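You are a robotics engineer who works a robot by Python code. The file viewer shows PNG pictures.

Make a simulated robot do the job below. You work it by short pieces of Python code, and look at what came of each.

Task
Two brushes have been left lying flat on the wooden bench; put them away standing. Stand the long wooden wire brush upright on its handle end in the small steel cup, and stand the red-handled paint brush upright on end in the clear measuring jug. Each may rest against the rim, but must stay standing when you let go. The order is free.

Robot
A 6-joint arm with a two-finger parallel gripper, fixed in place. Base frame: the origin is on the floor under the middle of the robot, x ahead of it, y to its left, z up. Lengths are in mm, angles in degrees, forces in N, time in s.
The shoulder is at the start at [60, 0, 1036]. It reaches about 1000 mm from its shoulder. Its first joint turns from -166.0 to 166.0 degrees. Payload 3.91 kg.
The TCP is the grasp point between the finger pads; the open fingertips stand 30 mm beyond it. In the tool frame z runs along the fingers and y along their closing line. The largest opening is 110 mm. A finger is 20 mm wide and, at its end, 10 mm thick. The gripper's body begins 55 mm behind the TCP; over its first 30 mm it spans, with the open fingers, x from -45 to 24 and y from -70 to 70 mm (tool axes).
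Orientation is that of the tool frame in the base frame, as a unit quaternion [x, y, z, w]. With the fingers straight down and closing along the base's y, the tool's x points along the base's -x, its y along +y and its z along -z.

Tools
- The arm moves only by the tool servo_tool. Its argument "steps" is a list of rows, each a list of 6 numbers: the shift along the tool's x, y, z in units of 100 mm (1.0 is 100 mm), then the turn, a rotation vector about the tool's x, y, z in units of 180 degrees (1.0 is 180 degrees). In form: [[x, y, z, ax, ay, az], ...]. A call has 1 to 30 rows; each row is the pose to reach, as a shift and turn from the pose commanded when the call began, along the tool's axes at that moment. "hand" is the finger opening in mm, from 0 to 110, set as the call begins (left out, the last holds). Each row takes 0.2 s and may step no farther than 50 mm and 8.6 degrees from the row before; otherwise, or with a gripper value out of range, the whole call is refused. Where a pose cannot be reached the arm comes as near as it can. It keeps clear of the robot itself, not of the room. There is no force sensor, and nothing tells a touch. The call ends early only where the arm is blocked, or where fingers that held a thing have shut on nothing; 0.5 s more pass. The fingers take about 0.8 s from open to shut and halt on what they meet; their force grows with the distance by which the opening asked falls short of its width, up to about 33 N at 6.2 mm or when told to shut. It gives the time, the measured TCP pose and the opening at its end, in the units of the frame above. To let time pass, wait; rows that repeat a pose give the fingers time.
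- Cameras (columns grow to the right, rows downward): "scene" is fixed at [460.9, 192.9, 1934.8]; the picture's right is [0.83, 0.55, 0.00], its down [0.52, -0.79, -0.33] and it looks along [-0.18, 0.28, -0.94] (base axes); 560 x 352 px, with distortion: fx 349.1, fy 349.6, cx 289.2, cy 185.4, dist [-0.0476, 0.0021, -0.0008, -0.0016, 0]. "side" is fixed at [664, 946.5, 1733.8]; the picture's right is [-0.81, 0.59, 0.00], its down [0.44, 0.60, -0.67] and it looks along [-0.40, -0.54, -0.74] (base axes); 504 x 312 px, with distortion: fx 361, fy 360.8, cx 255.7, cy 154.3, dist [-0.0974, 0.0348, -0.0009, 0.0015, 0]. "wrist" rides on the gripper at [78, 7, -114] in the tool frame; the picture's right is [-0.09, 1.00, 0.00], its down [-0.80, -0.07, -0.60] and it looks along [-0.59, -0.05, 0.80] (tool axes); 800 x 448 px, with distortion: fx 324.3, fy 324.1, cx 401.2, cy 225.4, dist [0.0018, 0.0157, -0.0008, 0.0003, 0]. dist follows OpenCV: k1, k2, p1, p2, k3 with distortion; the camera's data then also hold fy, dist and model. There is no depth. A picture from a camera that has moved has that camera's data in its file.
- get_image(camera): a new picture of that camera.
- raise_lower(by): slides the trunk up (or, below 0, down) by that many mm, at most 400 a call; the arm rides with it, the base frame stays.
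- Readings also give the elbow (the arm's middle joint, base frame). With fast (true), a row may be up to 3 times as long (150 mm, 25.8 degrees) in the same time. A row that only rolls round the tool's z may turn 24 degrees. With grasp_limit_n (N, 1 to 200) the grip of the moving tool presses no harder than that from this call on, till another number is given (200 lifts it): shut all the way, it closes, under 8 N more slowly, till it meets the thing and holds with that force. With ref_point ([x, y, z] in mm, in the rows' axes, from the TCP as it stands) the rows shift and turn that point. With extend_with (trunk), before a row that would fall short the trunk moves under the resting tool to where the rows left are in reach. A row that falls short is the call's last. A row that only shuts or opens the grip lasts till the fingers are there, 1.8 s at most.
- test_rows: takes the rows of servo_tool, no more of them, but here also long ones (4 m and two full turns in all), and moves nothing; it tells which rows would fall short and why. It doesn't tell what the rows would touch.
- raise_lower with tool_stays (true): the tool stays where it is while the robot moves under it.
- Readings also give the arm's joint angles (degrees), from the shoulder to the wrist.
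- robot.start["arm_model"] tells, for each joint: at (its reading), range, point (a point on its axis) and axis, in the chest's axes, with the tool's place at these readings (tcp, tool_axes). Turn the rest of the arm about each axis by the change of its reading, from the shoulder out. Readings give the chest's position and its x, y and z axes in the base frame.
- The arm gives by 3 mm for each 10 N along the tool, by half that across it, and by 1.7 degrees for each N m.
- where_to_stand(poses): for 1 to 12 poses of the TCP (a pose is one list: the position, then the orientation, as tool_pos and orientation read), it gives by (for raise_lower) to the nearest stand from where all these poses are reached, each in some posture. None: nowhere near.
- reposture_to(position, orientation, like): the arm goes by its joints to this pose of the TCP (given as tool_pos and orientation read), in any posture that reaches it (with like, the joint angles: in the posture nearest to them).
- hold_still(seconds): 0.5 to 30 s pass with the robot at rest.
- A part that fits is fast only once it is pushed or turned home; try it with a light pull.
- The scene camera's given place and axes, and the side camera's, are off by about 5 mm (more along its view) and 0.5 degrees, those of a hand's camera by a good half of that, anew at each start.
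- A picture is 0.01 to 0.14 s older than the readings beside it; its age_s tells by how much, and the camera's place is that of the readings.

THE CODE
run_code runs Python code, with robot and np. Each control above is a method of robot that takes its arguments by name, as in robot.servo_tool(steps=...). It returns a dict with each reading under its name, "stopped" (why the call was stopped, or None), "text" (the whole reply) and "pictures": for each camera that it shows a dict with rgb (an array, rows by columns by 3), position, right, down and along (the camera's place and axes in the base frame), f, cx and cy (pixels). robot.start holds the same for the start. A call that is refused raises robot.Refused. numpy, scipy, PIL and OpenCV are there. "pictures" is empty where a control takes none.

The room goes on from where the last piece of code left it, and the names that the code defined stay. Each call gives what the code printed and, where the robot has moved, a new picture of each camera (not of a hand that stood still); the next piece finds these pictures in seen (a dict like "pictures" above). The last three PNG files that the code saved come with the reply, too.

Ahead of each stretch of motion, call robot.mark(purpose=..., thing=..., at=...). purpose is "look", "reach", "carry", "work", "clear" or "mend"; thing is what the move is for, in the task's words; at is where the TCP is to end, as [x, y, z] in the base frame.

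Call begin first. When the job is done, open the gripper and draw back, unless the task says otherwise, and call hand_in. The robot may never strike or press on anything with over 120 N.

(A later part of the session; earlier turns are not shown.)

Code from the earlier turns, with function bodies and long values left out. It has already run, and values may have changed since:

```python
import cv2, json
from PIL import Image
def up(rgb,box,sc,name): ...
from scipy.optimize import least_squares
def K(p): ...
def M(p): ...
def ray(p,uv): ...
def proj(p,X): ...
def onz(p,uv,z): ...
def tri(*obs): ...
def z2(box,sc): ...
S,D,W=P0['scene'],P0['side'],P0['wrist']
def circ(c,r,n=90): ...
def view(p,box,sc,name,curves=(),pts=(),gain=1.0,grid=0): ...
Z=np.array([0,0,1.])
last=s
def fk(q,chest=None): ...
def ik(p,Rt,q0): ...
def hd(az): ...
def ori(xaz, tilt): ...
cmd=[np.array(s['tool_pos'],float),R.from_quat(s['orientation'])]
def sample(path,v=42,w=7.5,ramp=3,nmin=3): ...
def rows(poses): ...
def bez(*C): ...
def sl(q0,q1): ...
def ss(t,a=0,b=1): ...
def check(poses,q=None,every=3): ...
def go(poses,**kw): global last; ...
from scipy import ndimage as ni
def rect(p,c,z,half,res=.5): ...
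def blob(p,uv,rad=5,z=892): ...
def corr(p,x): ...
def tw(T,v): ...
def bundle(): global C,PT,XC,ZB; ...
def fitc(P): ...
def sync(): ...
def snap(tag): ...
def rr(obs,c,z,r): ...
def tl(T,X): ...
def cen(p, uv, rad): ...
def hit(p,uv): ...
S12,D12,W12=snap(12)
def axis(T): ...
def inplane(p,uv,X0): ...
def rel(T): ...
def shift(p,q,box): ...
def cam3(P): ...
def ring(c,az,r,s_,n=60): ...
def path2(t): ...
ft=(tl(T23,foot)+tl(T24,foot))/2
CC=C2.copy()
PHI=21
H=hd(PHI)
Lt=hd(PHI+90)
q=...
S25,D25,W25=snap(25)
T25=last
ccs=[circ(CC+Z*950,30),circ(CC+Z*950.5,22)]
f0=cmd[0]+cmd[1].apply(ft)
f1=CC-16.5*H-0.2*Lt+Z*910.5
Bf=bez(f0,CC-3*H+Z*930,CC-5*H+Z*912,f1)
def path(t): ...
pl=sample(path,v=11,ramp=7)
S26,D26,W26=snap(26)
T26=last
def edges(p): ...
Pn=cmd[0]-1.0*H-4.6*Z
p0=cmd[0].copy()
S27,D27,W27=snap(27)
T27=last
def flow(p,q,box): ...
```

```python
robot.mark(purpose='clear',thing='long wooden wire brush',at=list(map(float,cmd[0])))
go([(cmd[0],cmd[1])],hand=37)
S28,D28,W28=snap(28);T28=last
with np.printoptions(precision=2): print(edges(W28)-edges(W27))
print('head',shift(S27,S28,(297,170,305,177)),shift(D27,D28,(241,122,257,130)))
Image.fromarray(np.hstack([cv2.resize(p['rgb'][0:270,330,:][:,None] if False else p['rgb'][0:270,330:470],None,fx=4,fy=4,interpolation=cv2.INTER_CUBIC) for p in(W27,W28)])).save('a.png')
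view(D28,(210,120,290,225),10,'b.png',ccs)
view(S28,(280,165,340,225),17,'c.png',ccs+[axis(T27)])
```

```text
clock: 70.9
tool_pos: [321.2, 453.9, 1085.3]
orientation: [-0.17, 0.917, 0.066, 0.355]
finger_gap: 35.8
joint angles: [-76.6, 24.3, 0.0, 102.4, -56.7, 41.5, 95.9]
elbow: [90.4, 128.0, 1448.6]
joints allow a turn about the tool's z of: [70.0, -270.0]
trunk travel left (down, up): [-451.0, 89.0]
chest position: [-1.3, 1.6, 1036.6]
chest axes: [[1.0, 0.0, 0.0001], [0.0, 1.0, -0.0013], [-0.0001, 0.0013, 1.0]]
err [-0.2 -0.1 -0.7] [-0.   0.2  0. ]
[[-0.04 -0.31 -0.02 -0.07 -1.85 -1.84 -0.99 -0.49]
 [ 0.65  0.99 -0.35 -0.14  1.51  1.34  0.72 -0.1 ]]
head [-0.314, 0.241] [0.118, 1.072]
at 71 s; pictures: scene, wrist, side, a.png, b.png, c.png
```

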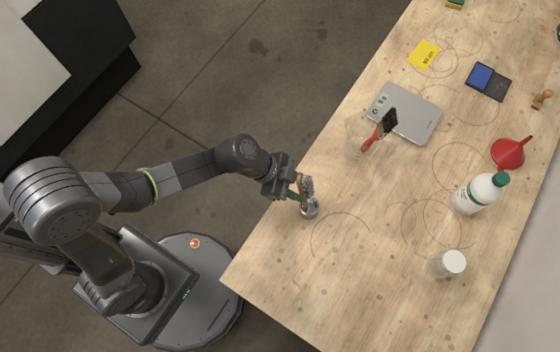

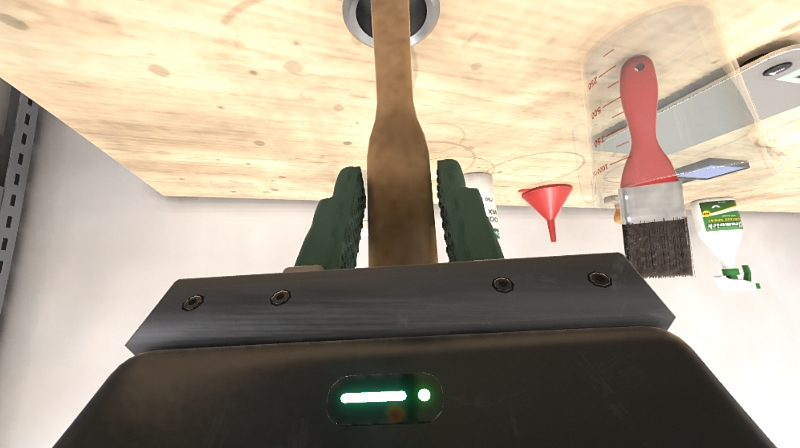

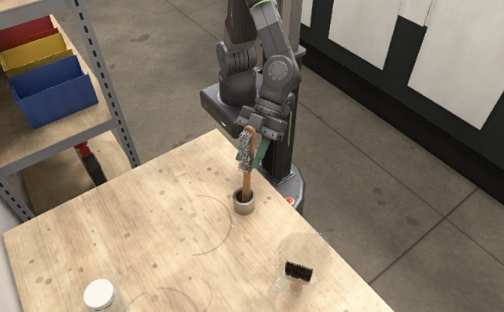

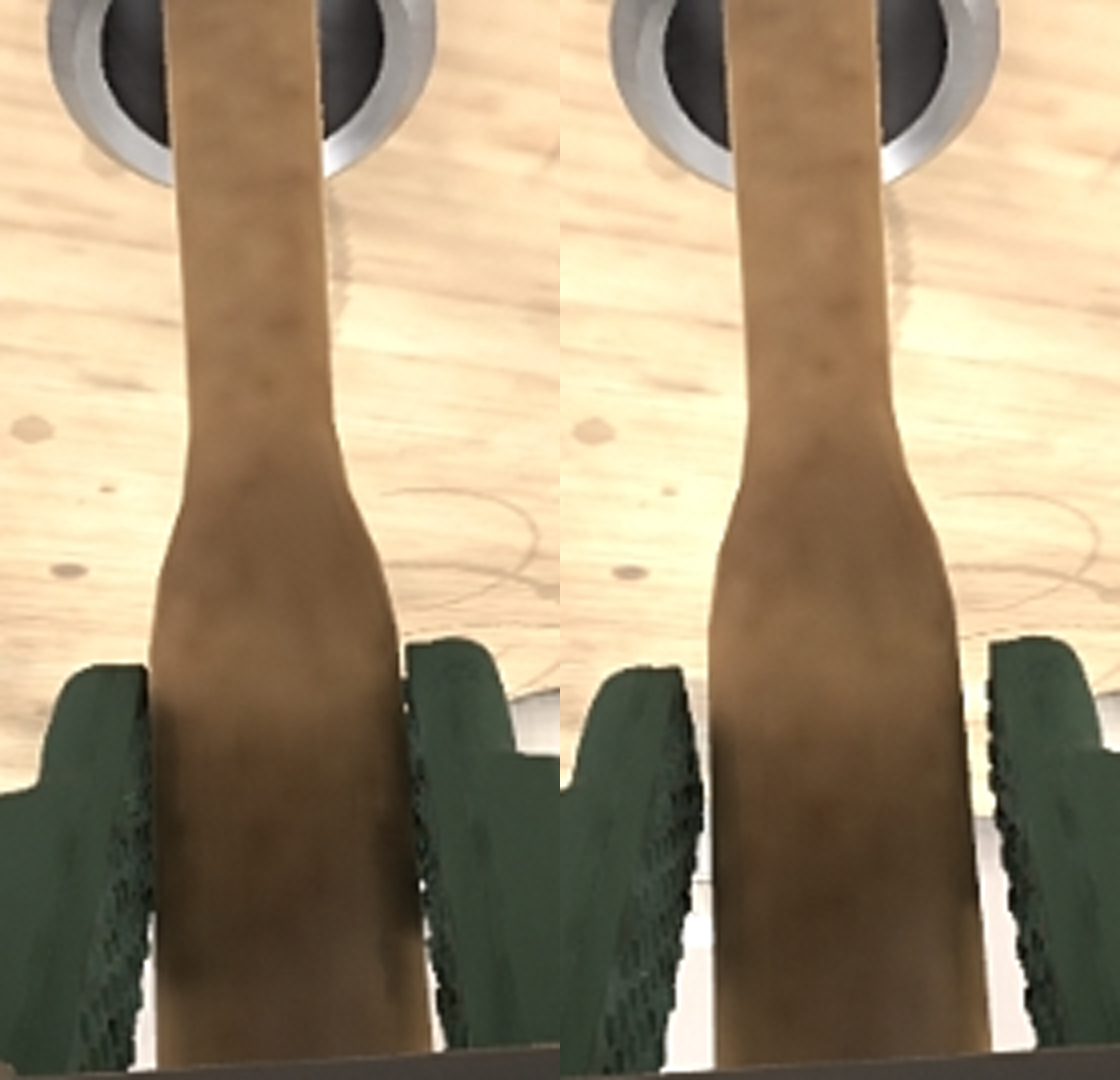

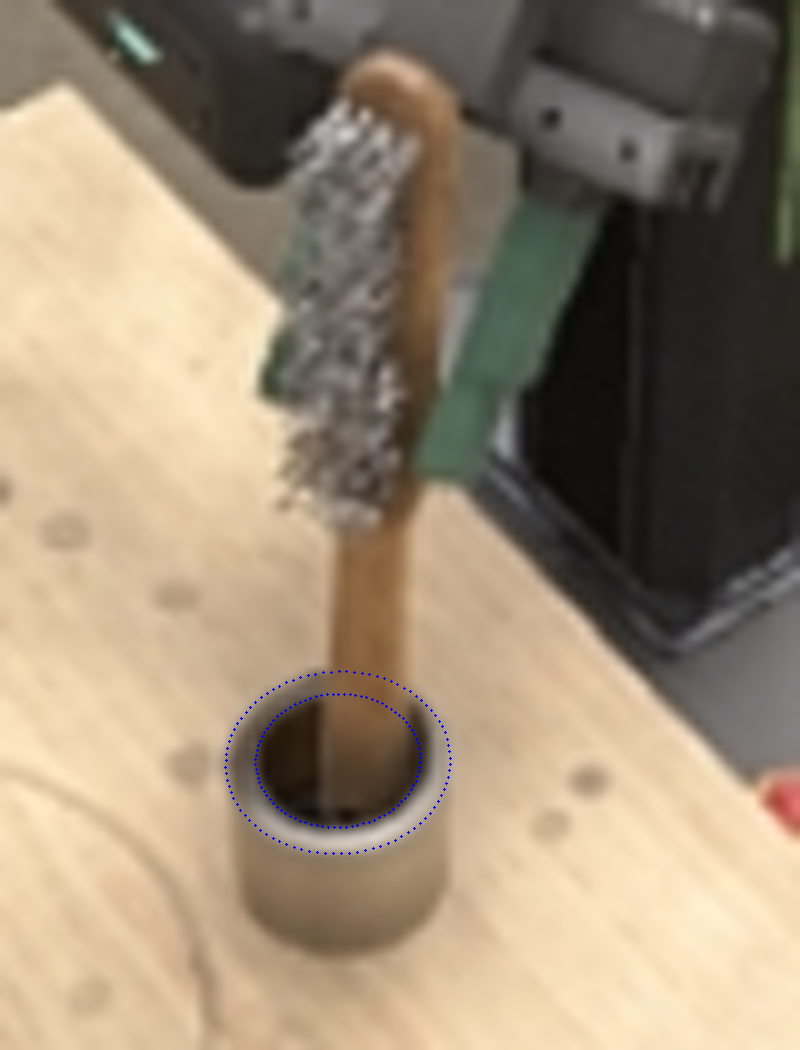

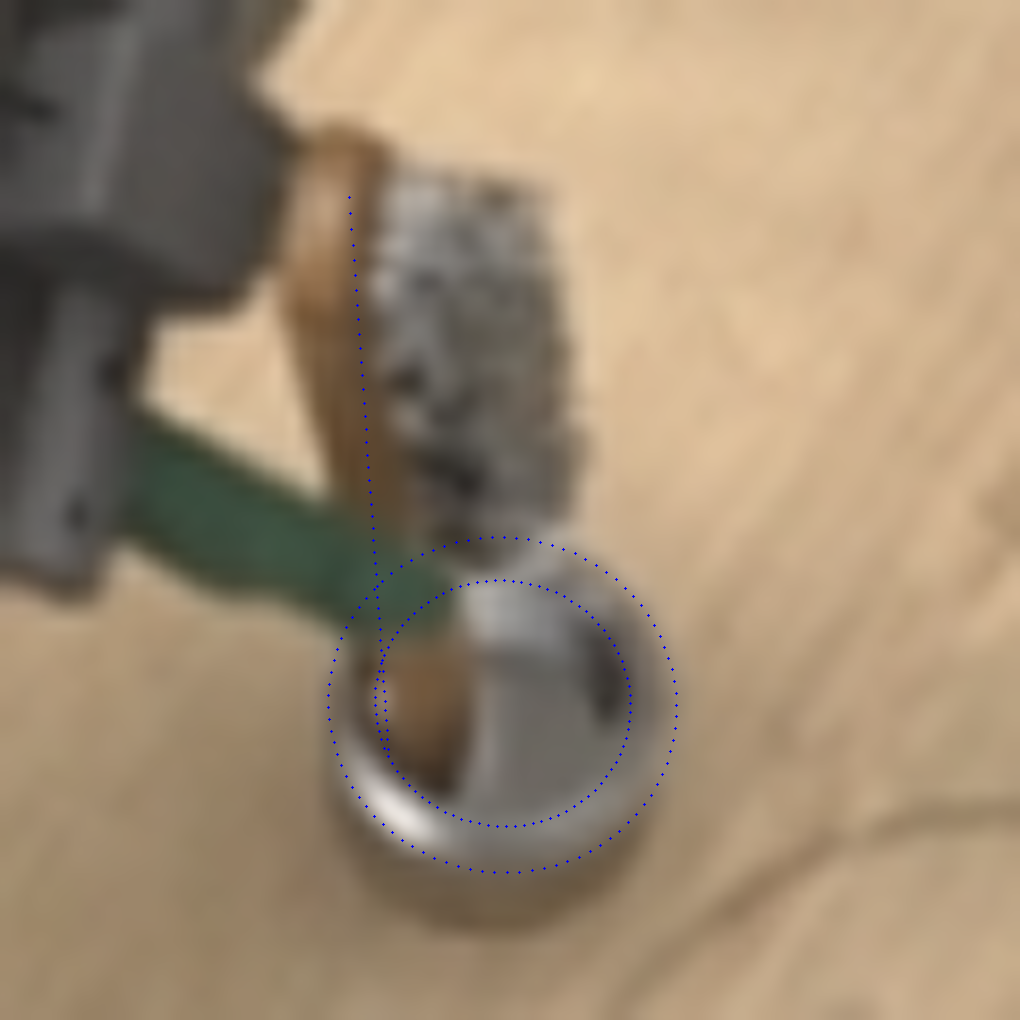

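```python
p0=cmd[0].copy();Pn=p0-6*H
robot.mark(purpose='clear',thing='long wooden wire brush',at=list(map(float,Pn)))
go([(p0-H*h_,cmd[1]) for h_ in(.6,1.5,2.5,3.6,4.8,6)])
S29,D29,W29=snap(29);T29=last
print('head',shift(D28,D29,(238,128,252,172)),shift(S28,S29,(301,174,315,192)))
Image.fromarray(np.hstack([cv2.resize(p['rgb'][0:270,330:470],None,fx=4,fy=4,interpolation=cv2.INTER_CUBIC) for p in(W28,W29)])).save('a.png')
view(S29,(280,165,340,225),17,'c.png',ccs+[axis(T27)])
```

```text
clock: 72.4
tool_pos: [313.8, 451.5, 1084.0]
orientation: [-0.17, 0.917, 0.067, 0.356]
finger_gap: 35.8
joint angles: [-77.3, 23.9, 0.0, 103.1, -57.0, 41.8, 96.8]
elbow: [88.1, 123.1, 1448.8]
joints allow a turn about the tool's z of: [70.0, -270.0]
trunk travel left (down, up): [-451.0, 89.0]
chest position: [-1.4, 1.6, 1036.6]
chest axes: [[1.0, 0.0, 0.0002], [0.0, 1.0, -0.0013], [-0.0002, 0.0013, 1.0]]
err [-2.  -0.4 -2. ] [-0.1  0.   0. ]
head [0.113, -0.089] [0.021, 0.012]
at 72 s; pictures: scene, wrist, side, a.png, c.png
```

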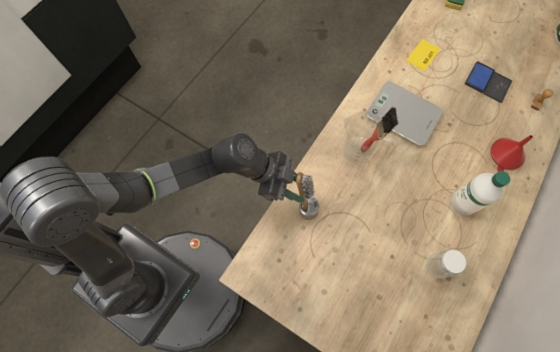

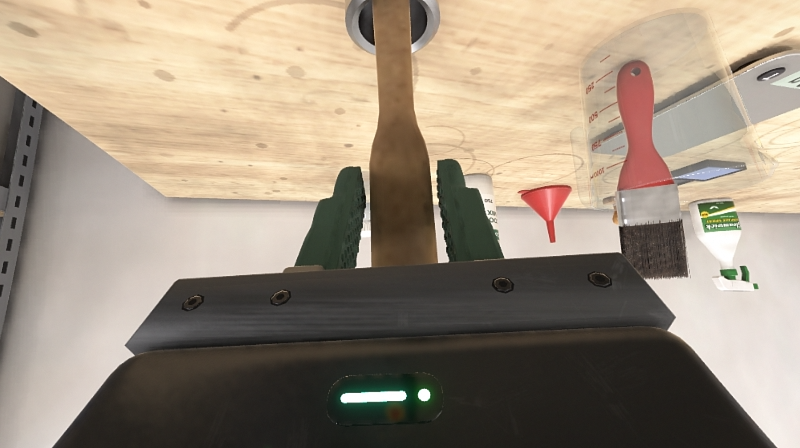

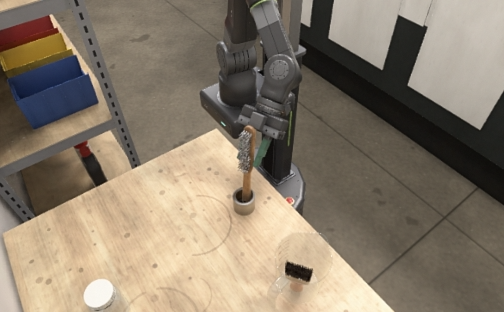

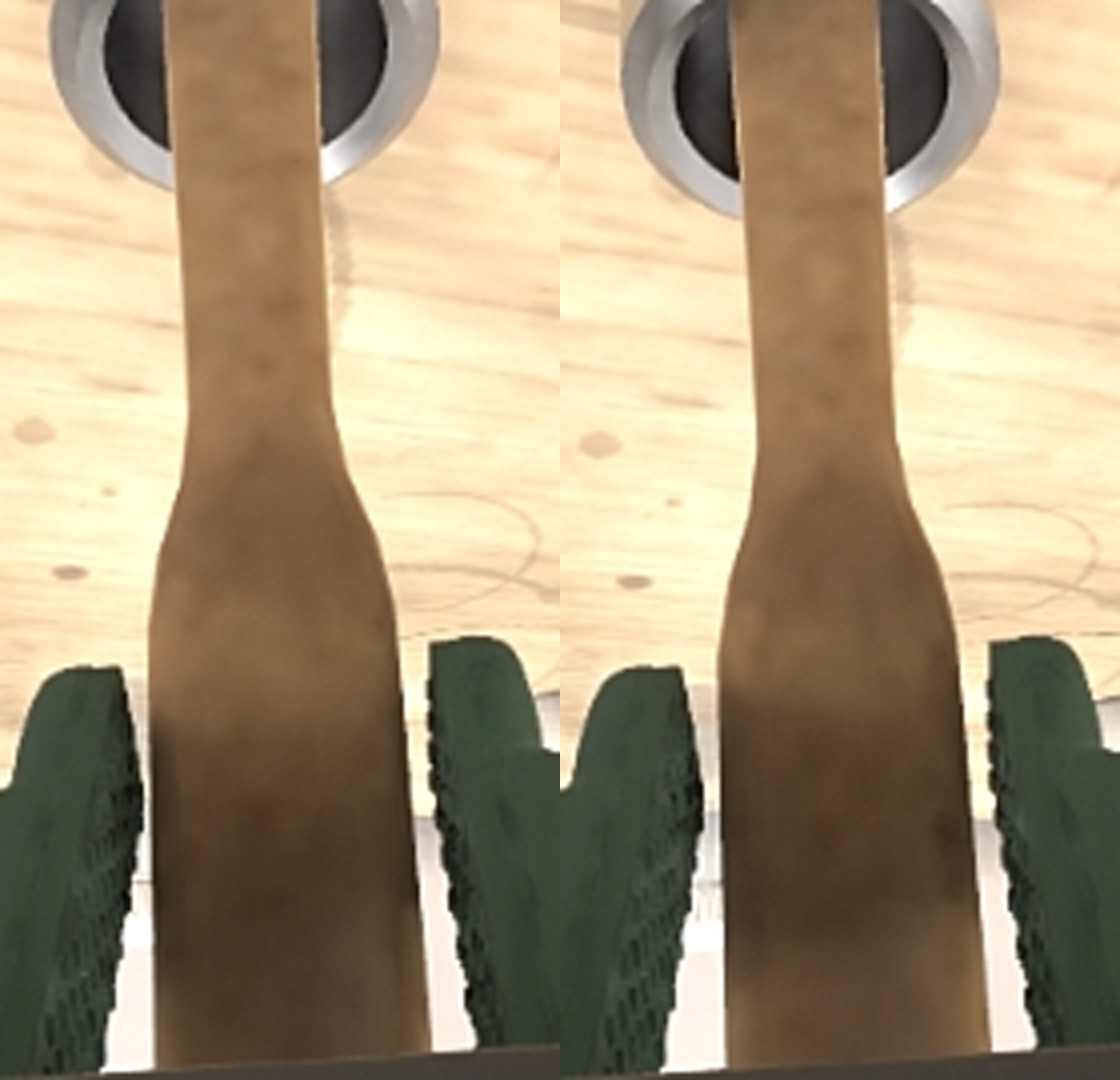

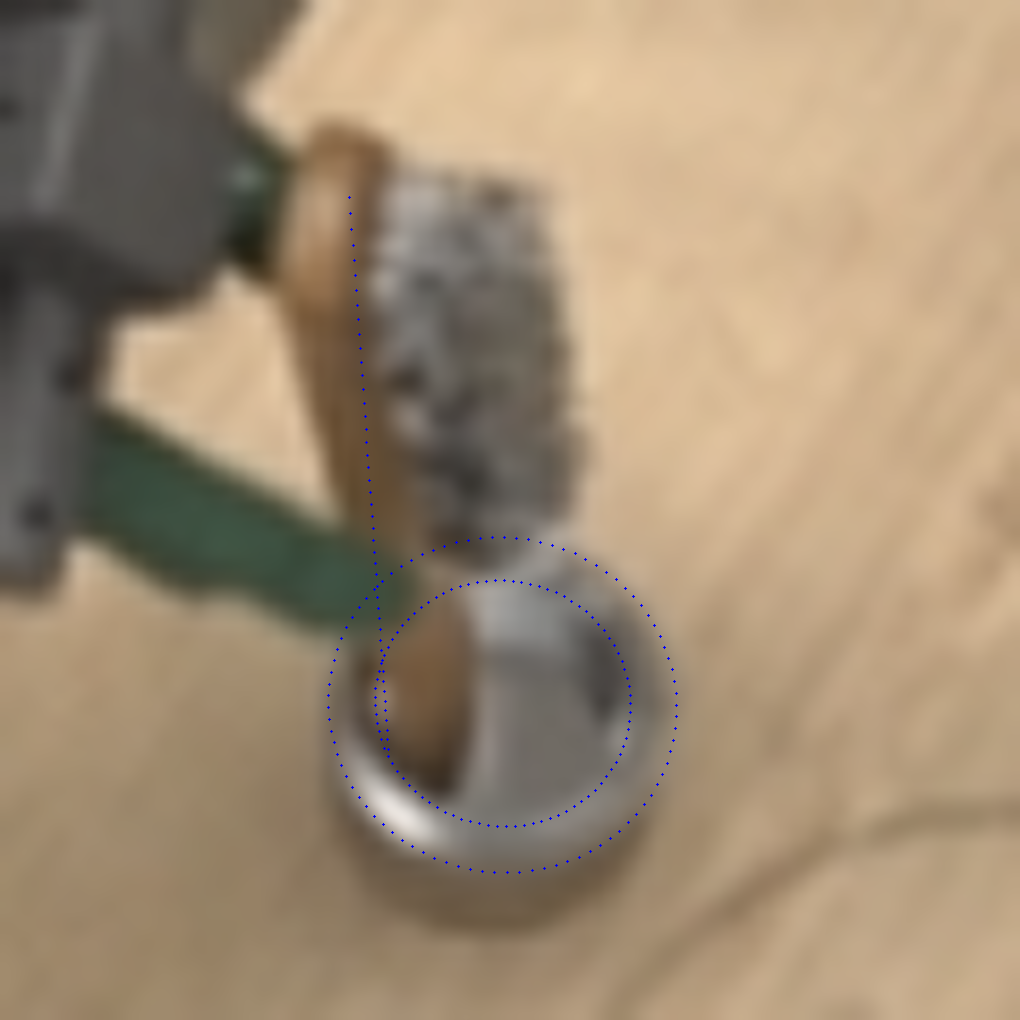

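```python
r=robot.hold_still(seconds=4)
S30,D30,W30=snap(30)
print('head',shift(D29,D30,(238,128,252,172)),shift(S29,S30,(301,174,315,192)),'wrist',shift(W29,W30,(366,100,434,160)),'cup',shift(W29,W30,(342,3,372,50)))
with np.printoptions(precision=2): print(edges(W30)-edges(W29))
print('paint brush since its release',shift(S12,S30,(376,105,402,135)),shift(D12,D30,(284,260,315,282)))
```

```text
head [0.01, -0.003] [0.007, 0.006] wrist [-0.854, 0.018] cup [-0.672, 0.116]
[[-0.6   3.57 -0.72 -0.78 -0.76 -0.79 -0.79 -0.89]
 [-1.03 -0.68 -0.85 -0.65 -0.6  -0.72 -0.73 -0.8 ]]
paint brush since its release [0.036, 0.003] [0.002, 0.033]
at 76 s; pictures: scene, wrist, side
```

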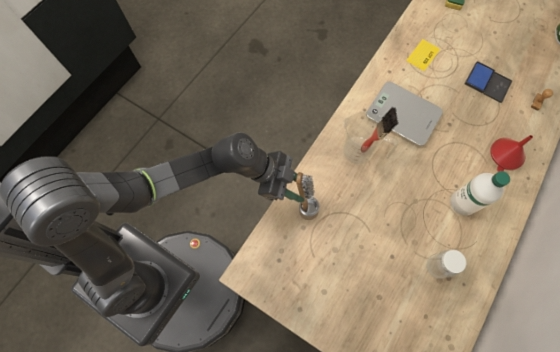

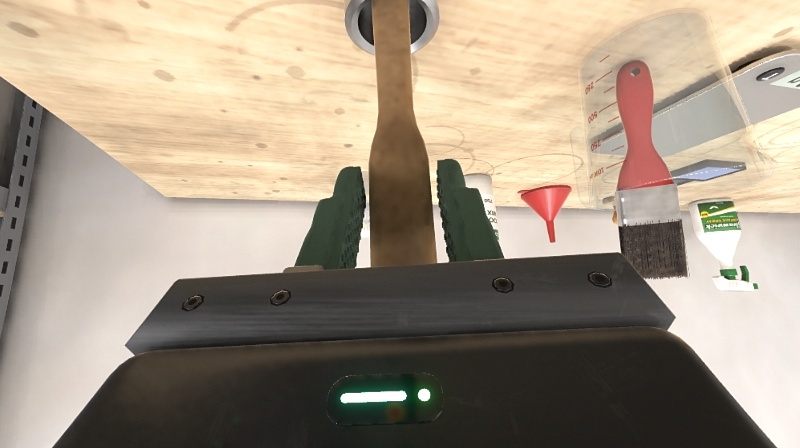

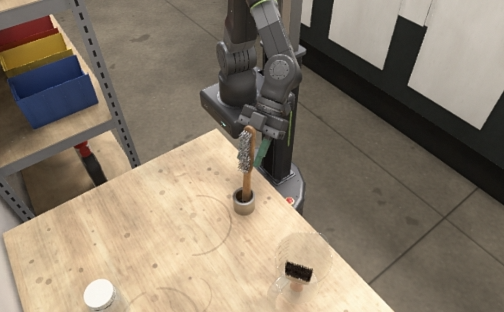

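```python
p0=cmd[0].copy();Q=cmd[1];Pe=p0-130*H+75*Z;B=bez(p0,p0-60*H+10*Z,Pe)
pl=sample(lambda t:(B(t),Q),v=26,ramp=7);check(pl)
robot.mark(purpose='clear',thing='long wooden wire brush',at=list(map(float,Pe)))
go(pl,hand=110,grasp_limit_n=200)
S31,D31,W31=snap(31)
print('head',shift(S30,S31,(303,176,313,190)))
view(S31,(280,95,420,235),7,'a.png');view(D31,(200,110,350,312),5,'b.png')
d=np.abs(S31['rgb'].astype(float)-S['rgb']).mean(2);d2=np.abs(D31['rgb'].astype(float)-D['rgb']).mean(2)
im=np.zeros((352,1064));im[:,:560]=d;im[:312,560:]=d2
Image.fromarray(np.clip(im*5,0,255).astype(np.uint8)).resize((1596,528)).save('c.png')
```

```text
0 [ 313.6  451.  1086.4] [-77.5  23.8   0.  103.2 -57.1  42.2  97. ] 0.0
3 [ 288.3  441.3 1094. ] [-80.8  21.3   0.  105.1 -56.2  44.7  98.4] 0.0
6 [ 239.9  422.7 1121.6] [-88.2  15.8   0.  106.6 -52.3  52.   98.8] 0.0
9 [ 205.3  409.5 1150.5] [-94.2  11.7   0.  105.8 -48.9  59.2  98.1] 0.0
12 [ 194.5  405.3 1161. ] [-96.1  10.4   0.  105.2 -47.9  61.7  97.8] 0.0
clock: 79.5
tool_pos: [193.6, 405.4, 1161.2]
orientation: [-0.171, 0.917, 0.066, 0.355]
finger_gap: 110.1
joint angles: [-96.3, 10.2, 0.0, 105.1, -47.6, 61.9, 97.6]
elbow: [53.6, 26.2, 1468.7]
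joints allow a turn about the tool's z of: [70.0, -270.0]
trunk travel left (down, up): [-451.0, 89.0]
chest position: [-1.7, 1.2, 1036.6]
chest axes: [[1.0, 0.0, 0.0005], [0.0, 1.0, -0.0009], [-0.0005, 0.0009, 1.0]]
err [-0.9  0.1  0.2] [-0.1  0.2 -0.1]
head [-0.002, -0.004]
at 79 s; pictures: scene, wrist, side, a.png, b.png, c.png
```

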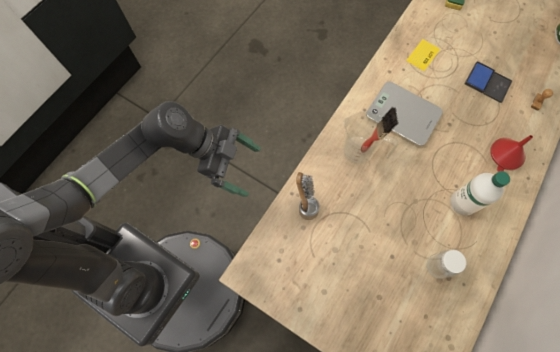

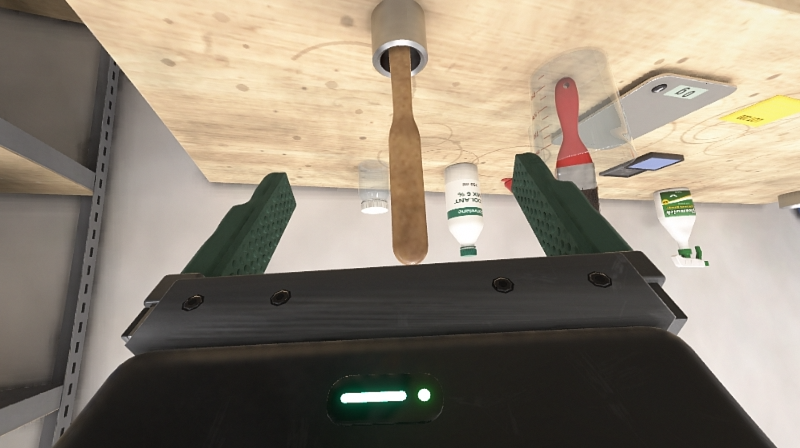

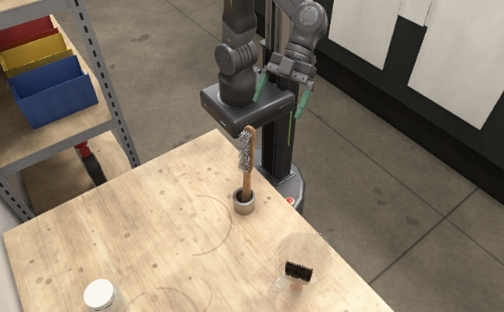

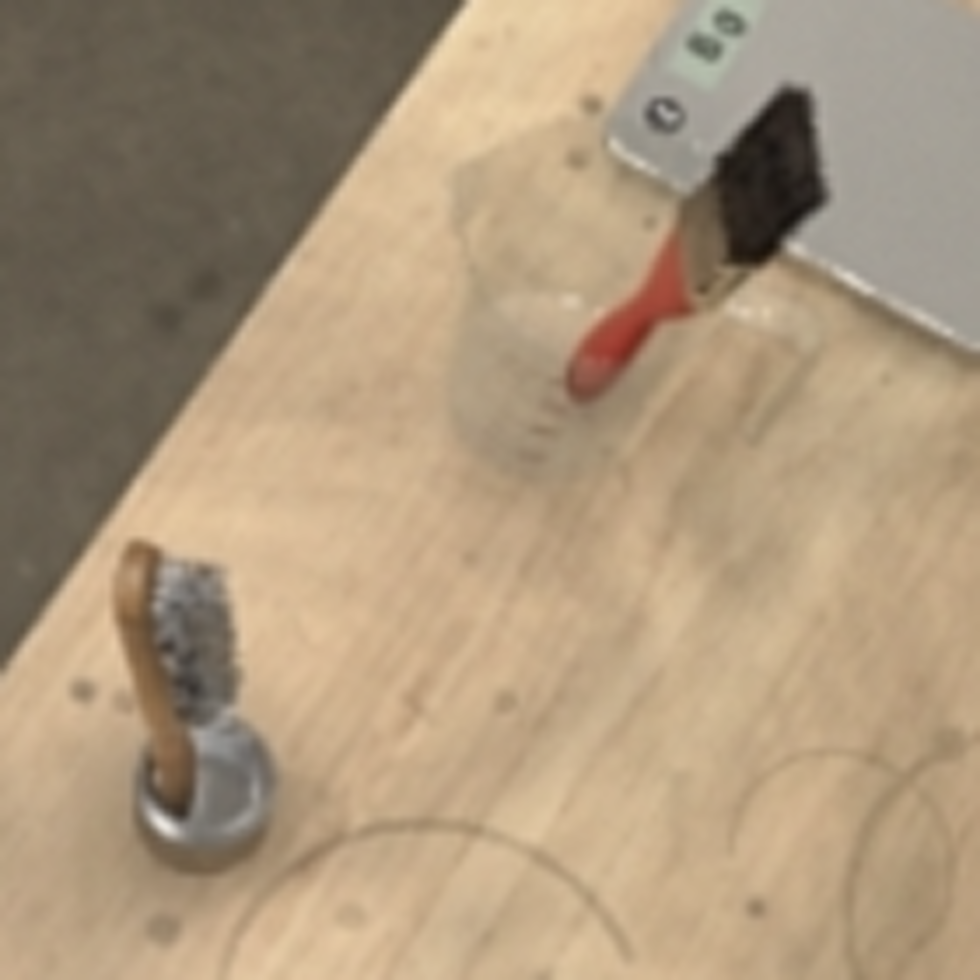

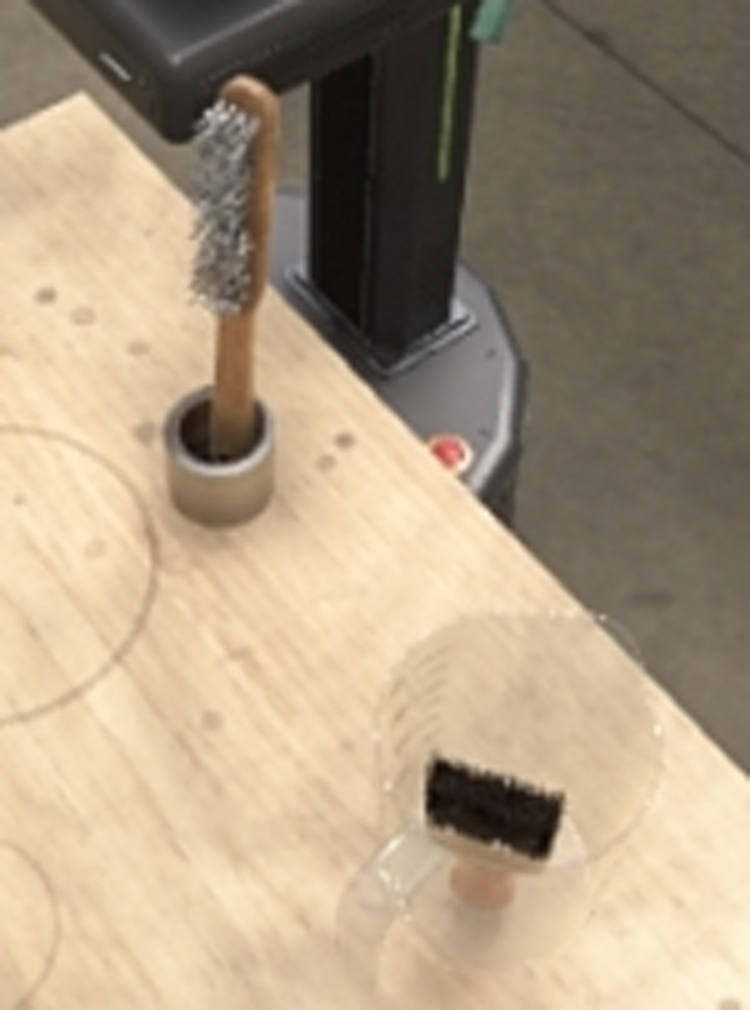

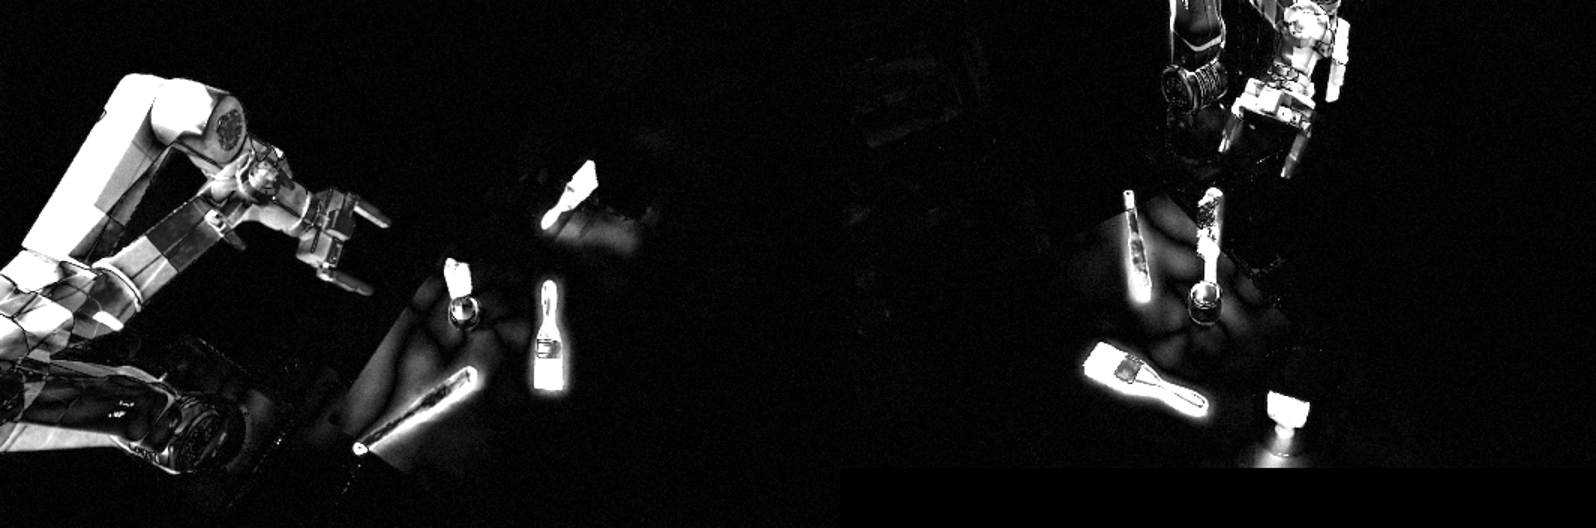

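Request:
hand_in()

```text
Handed in.
```

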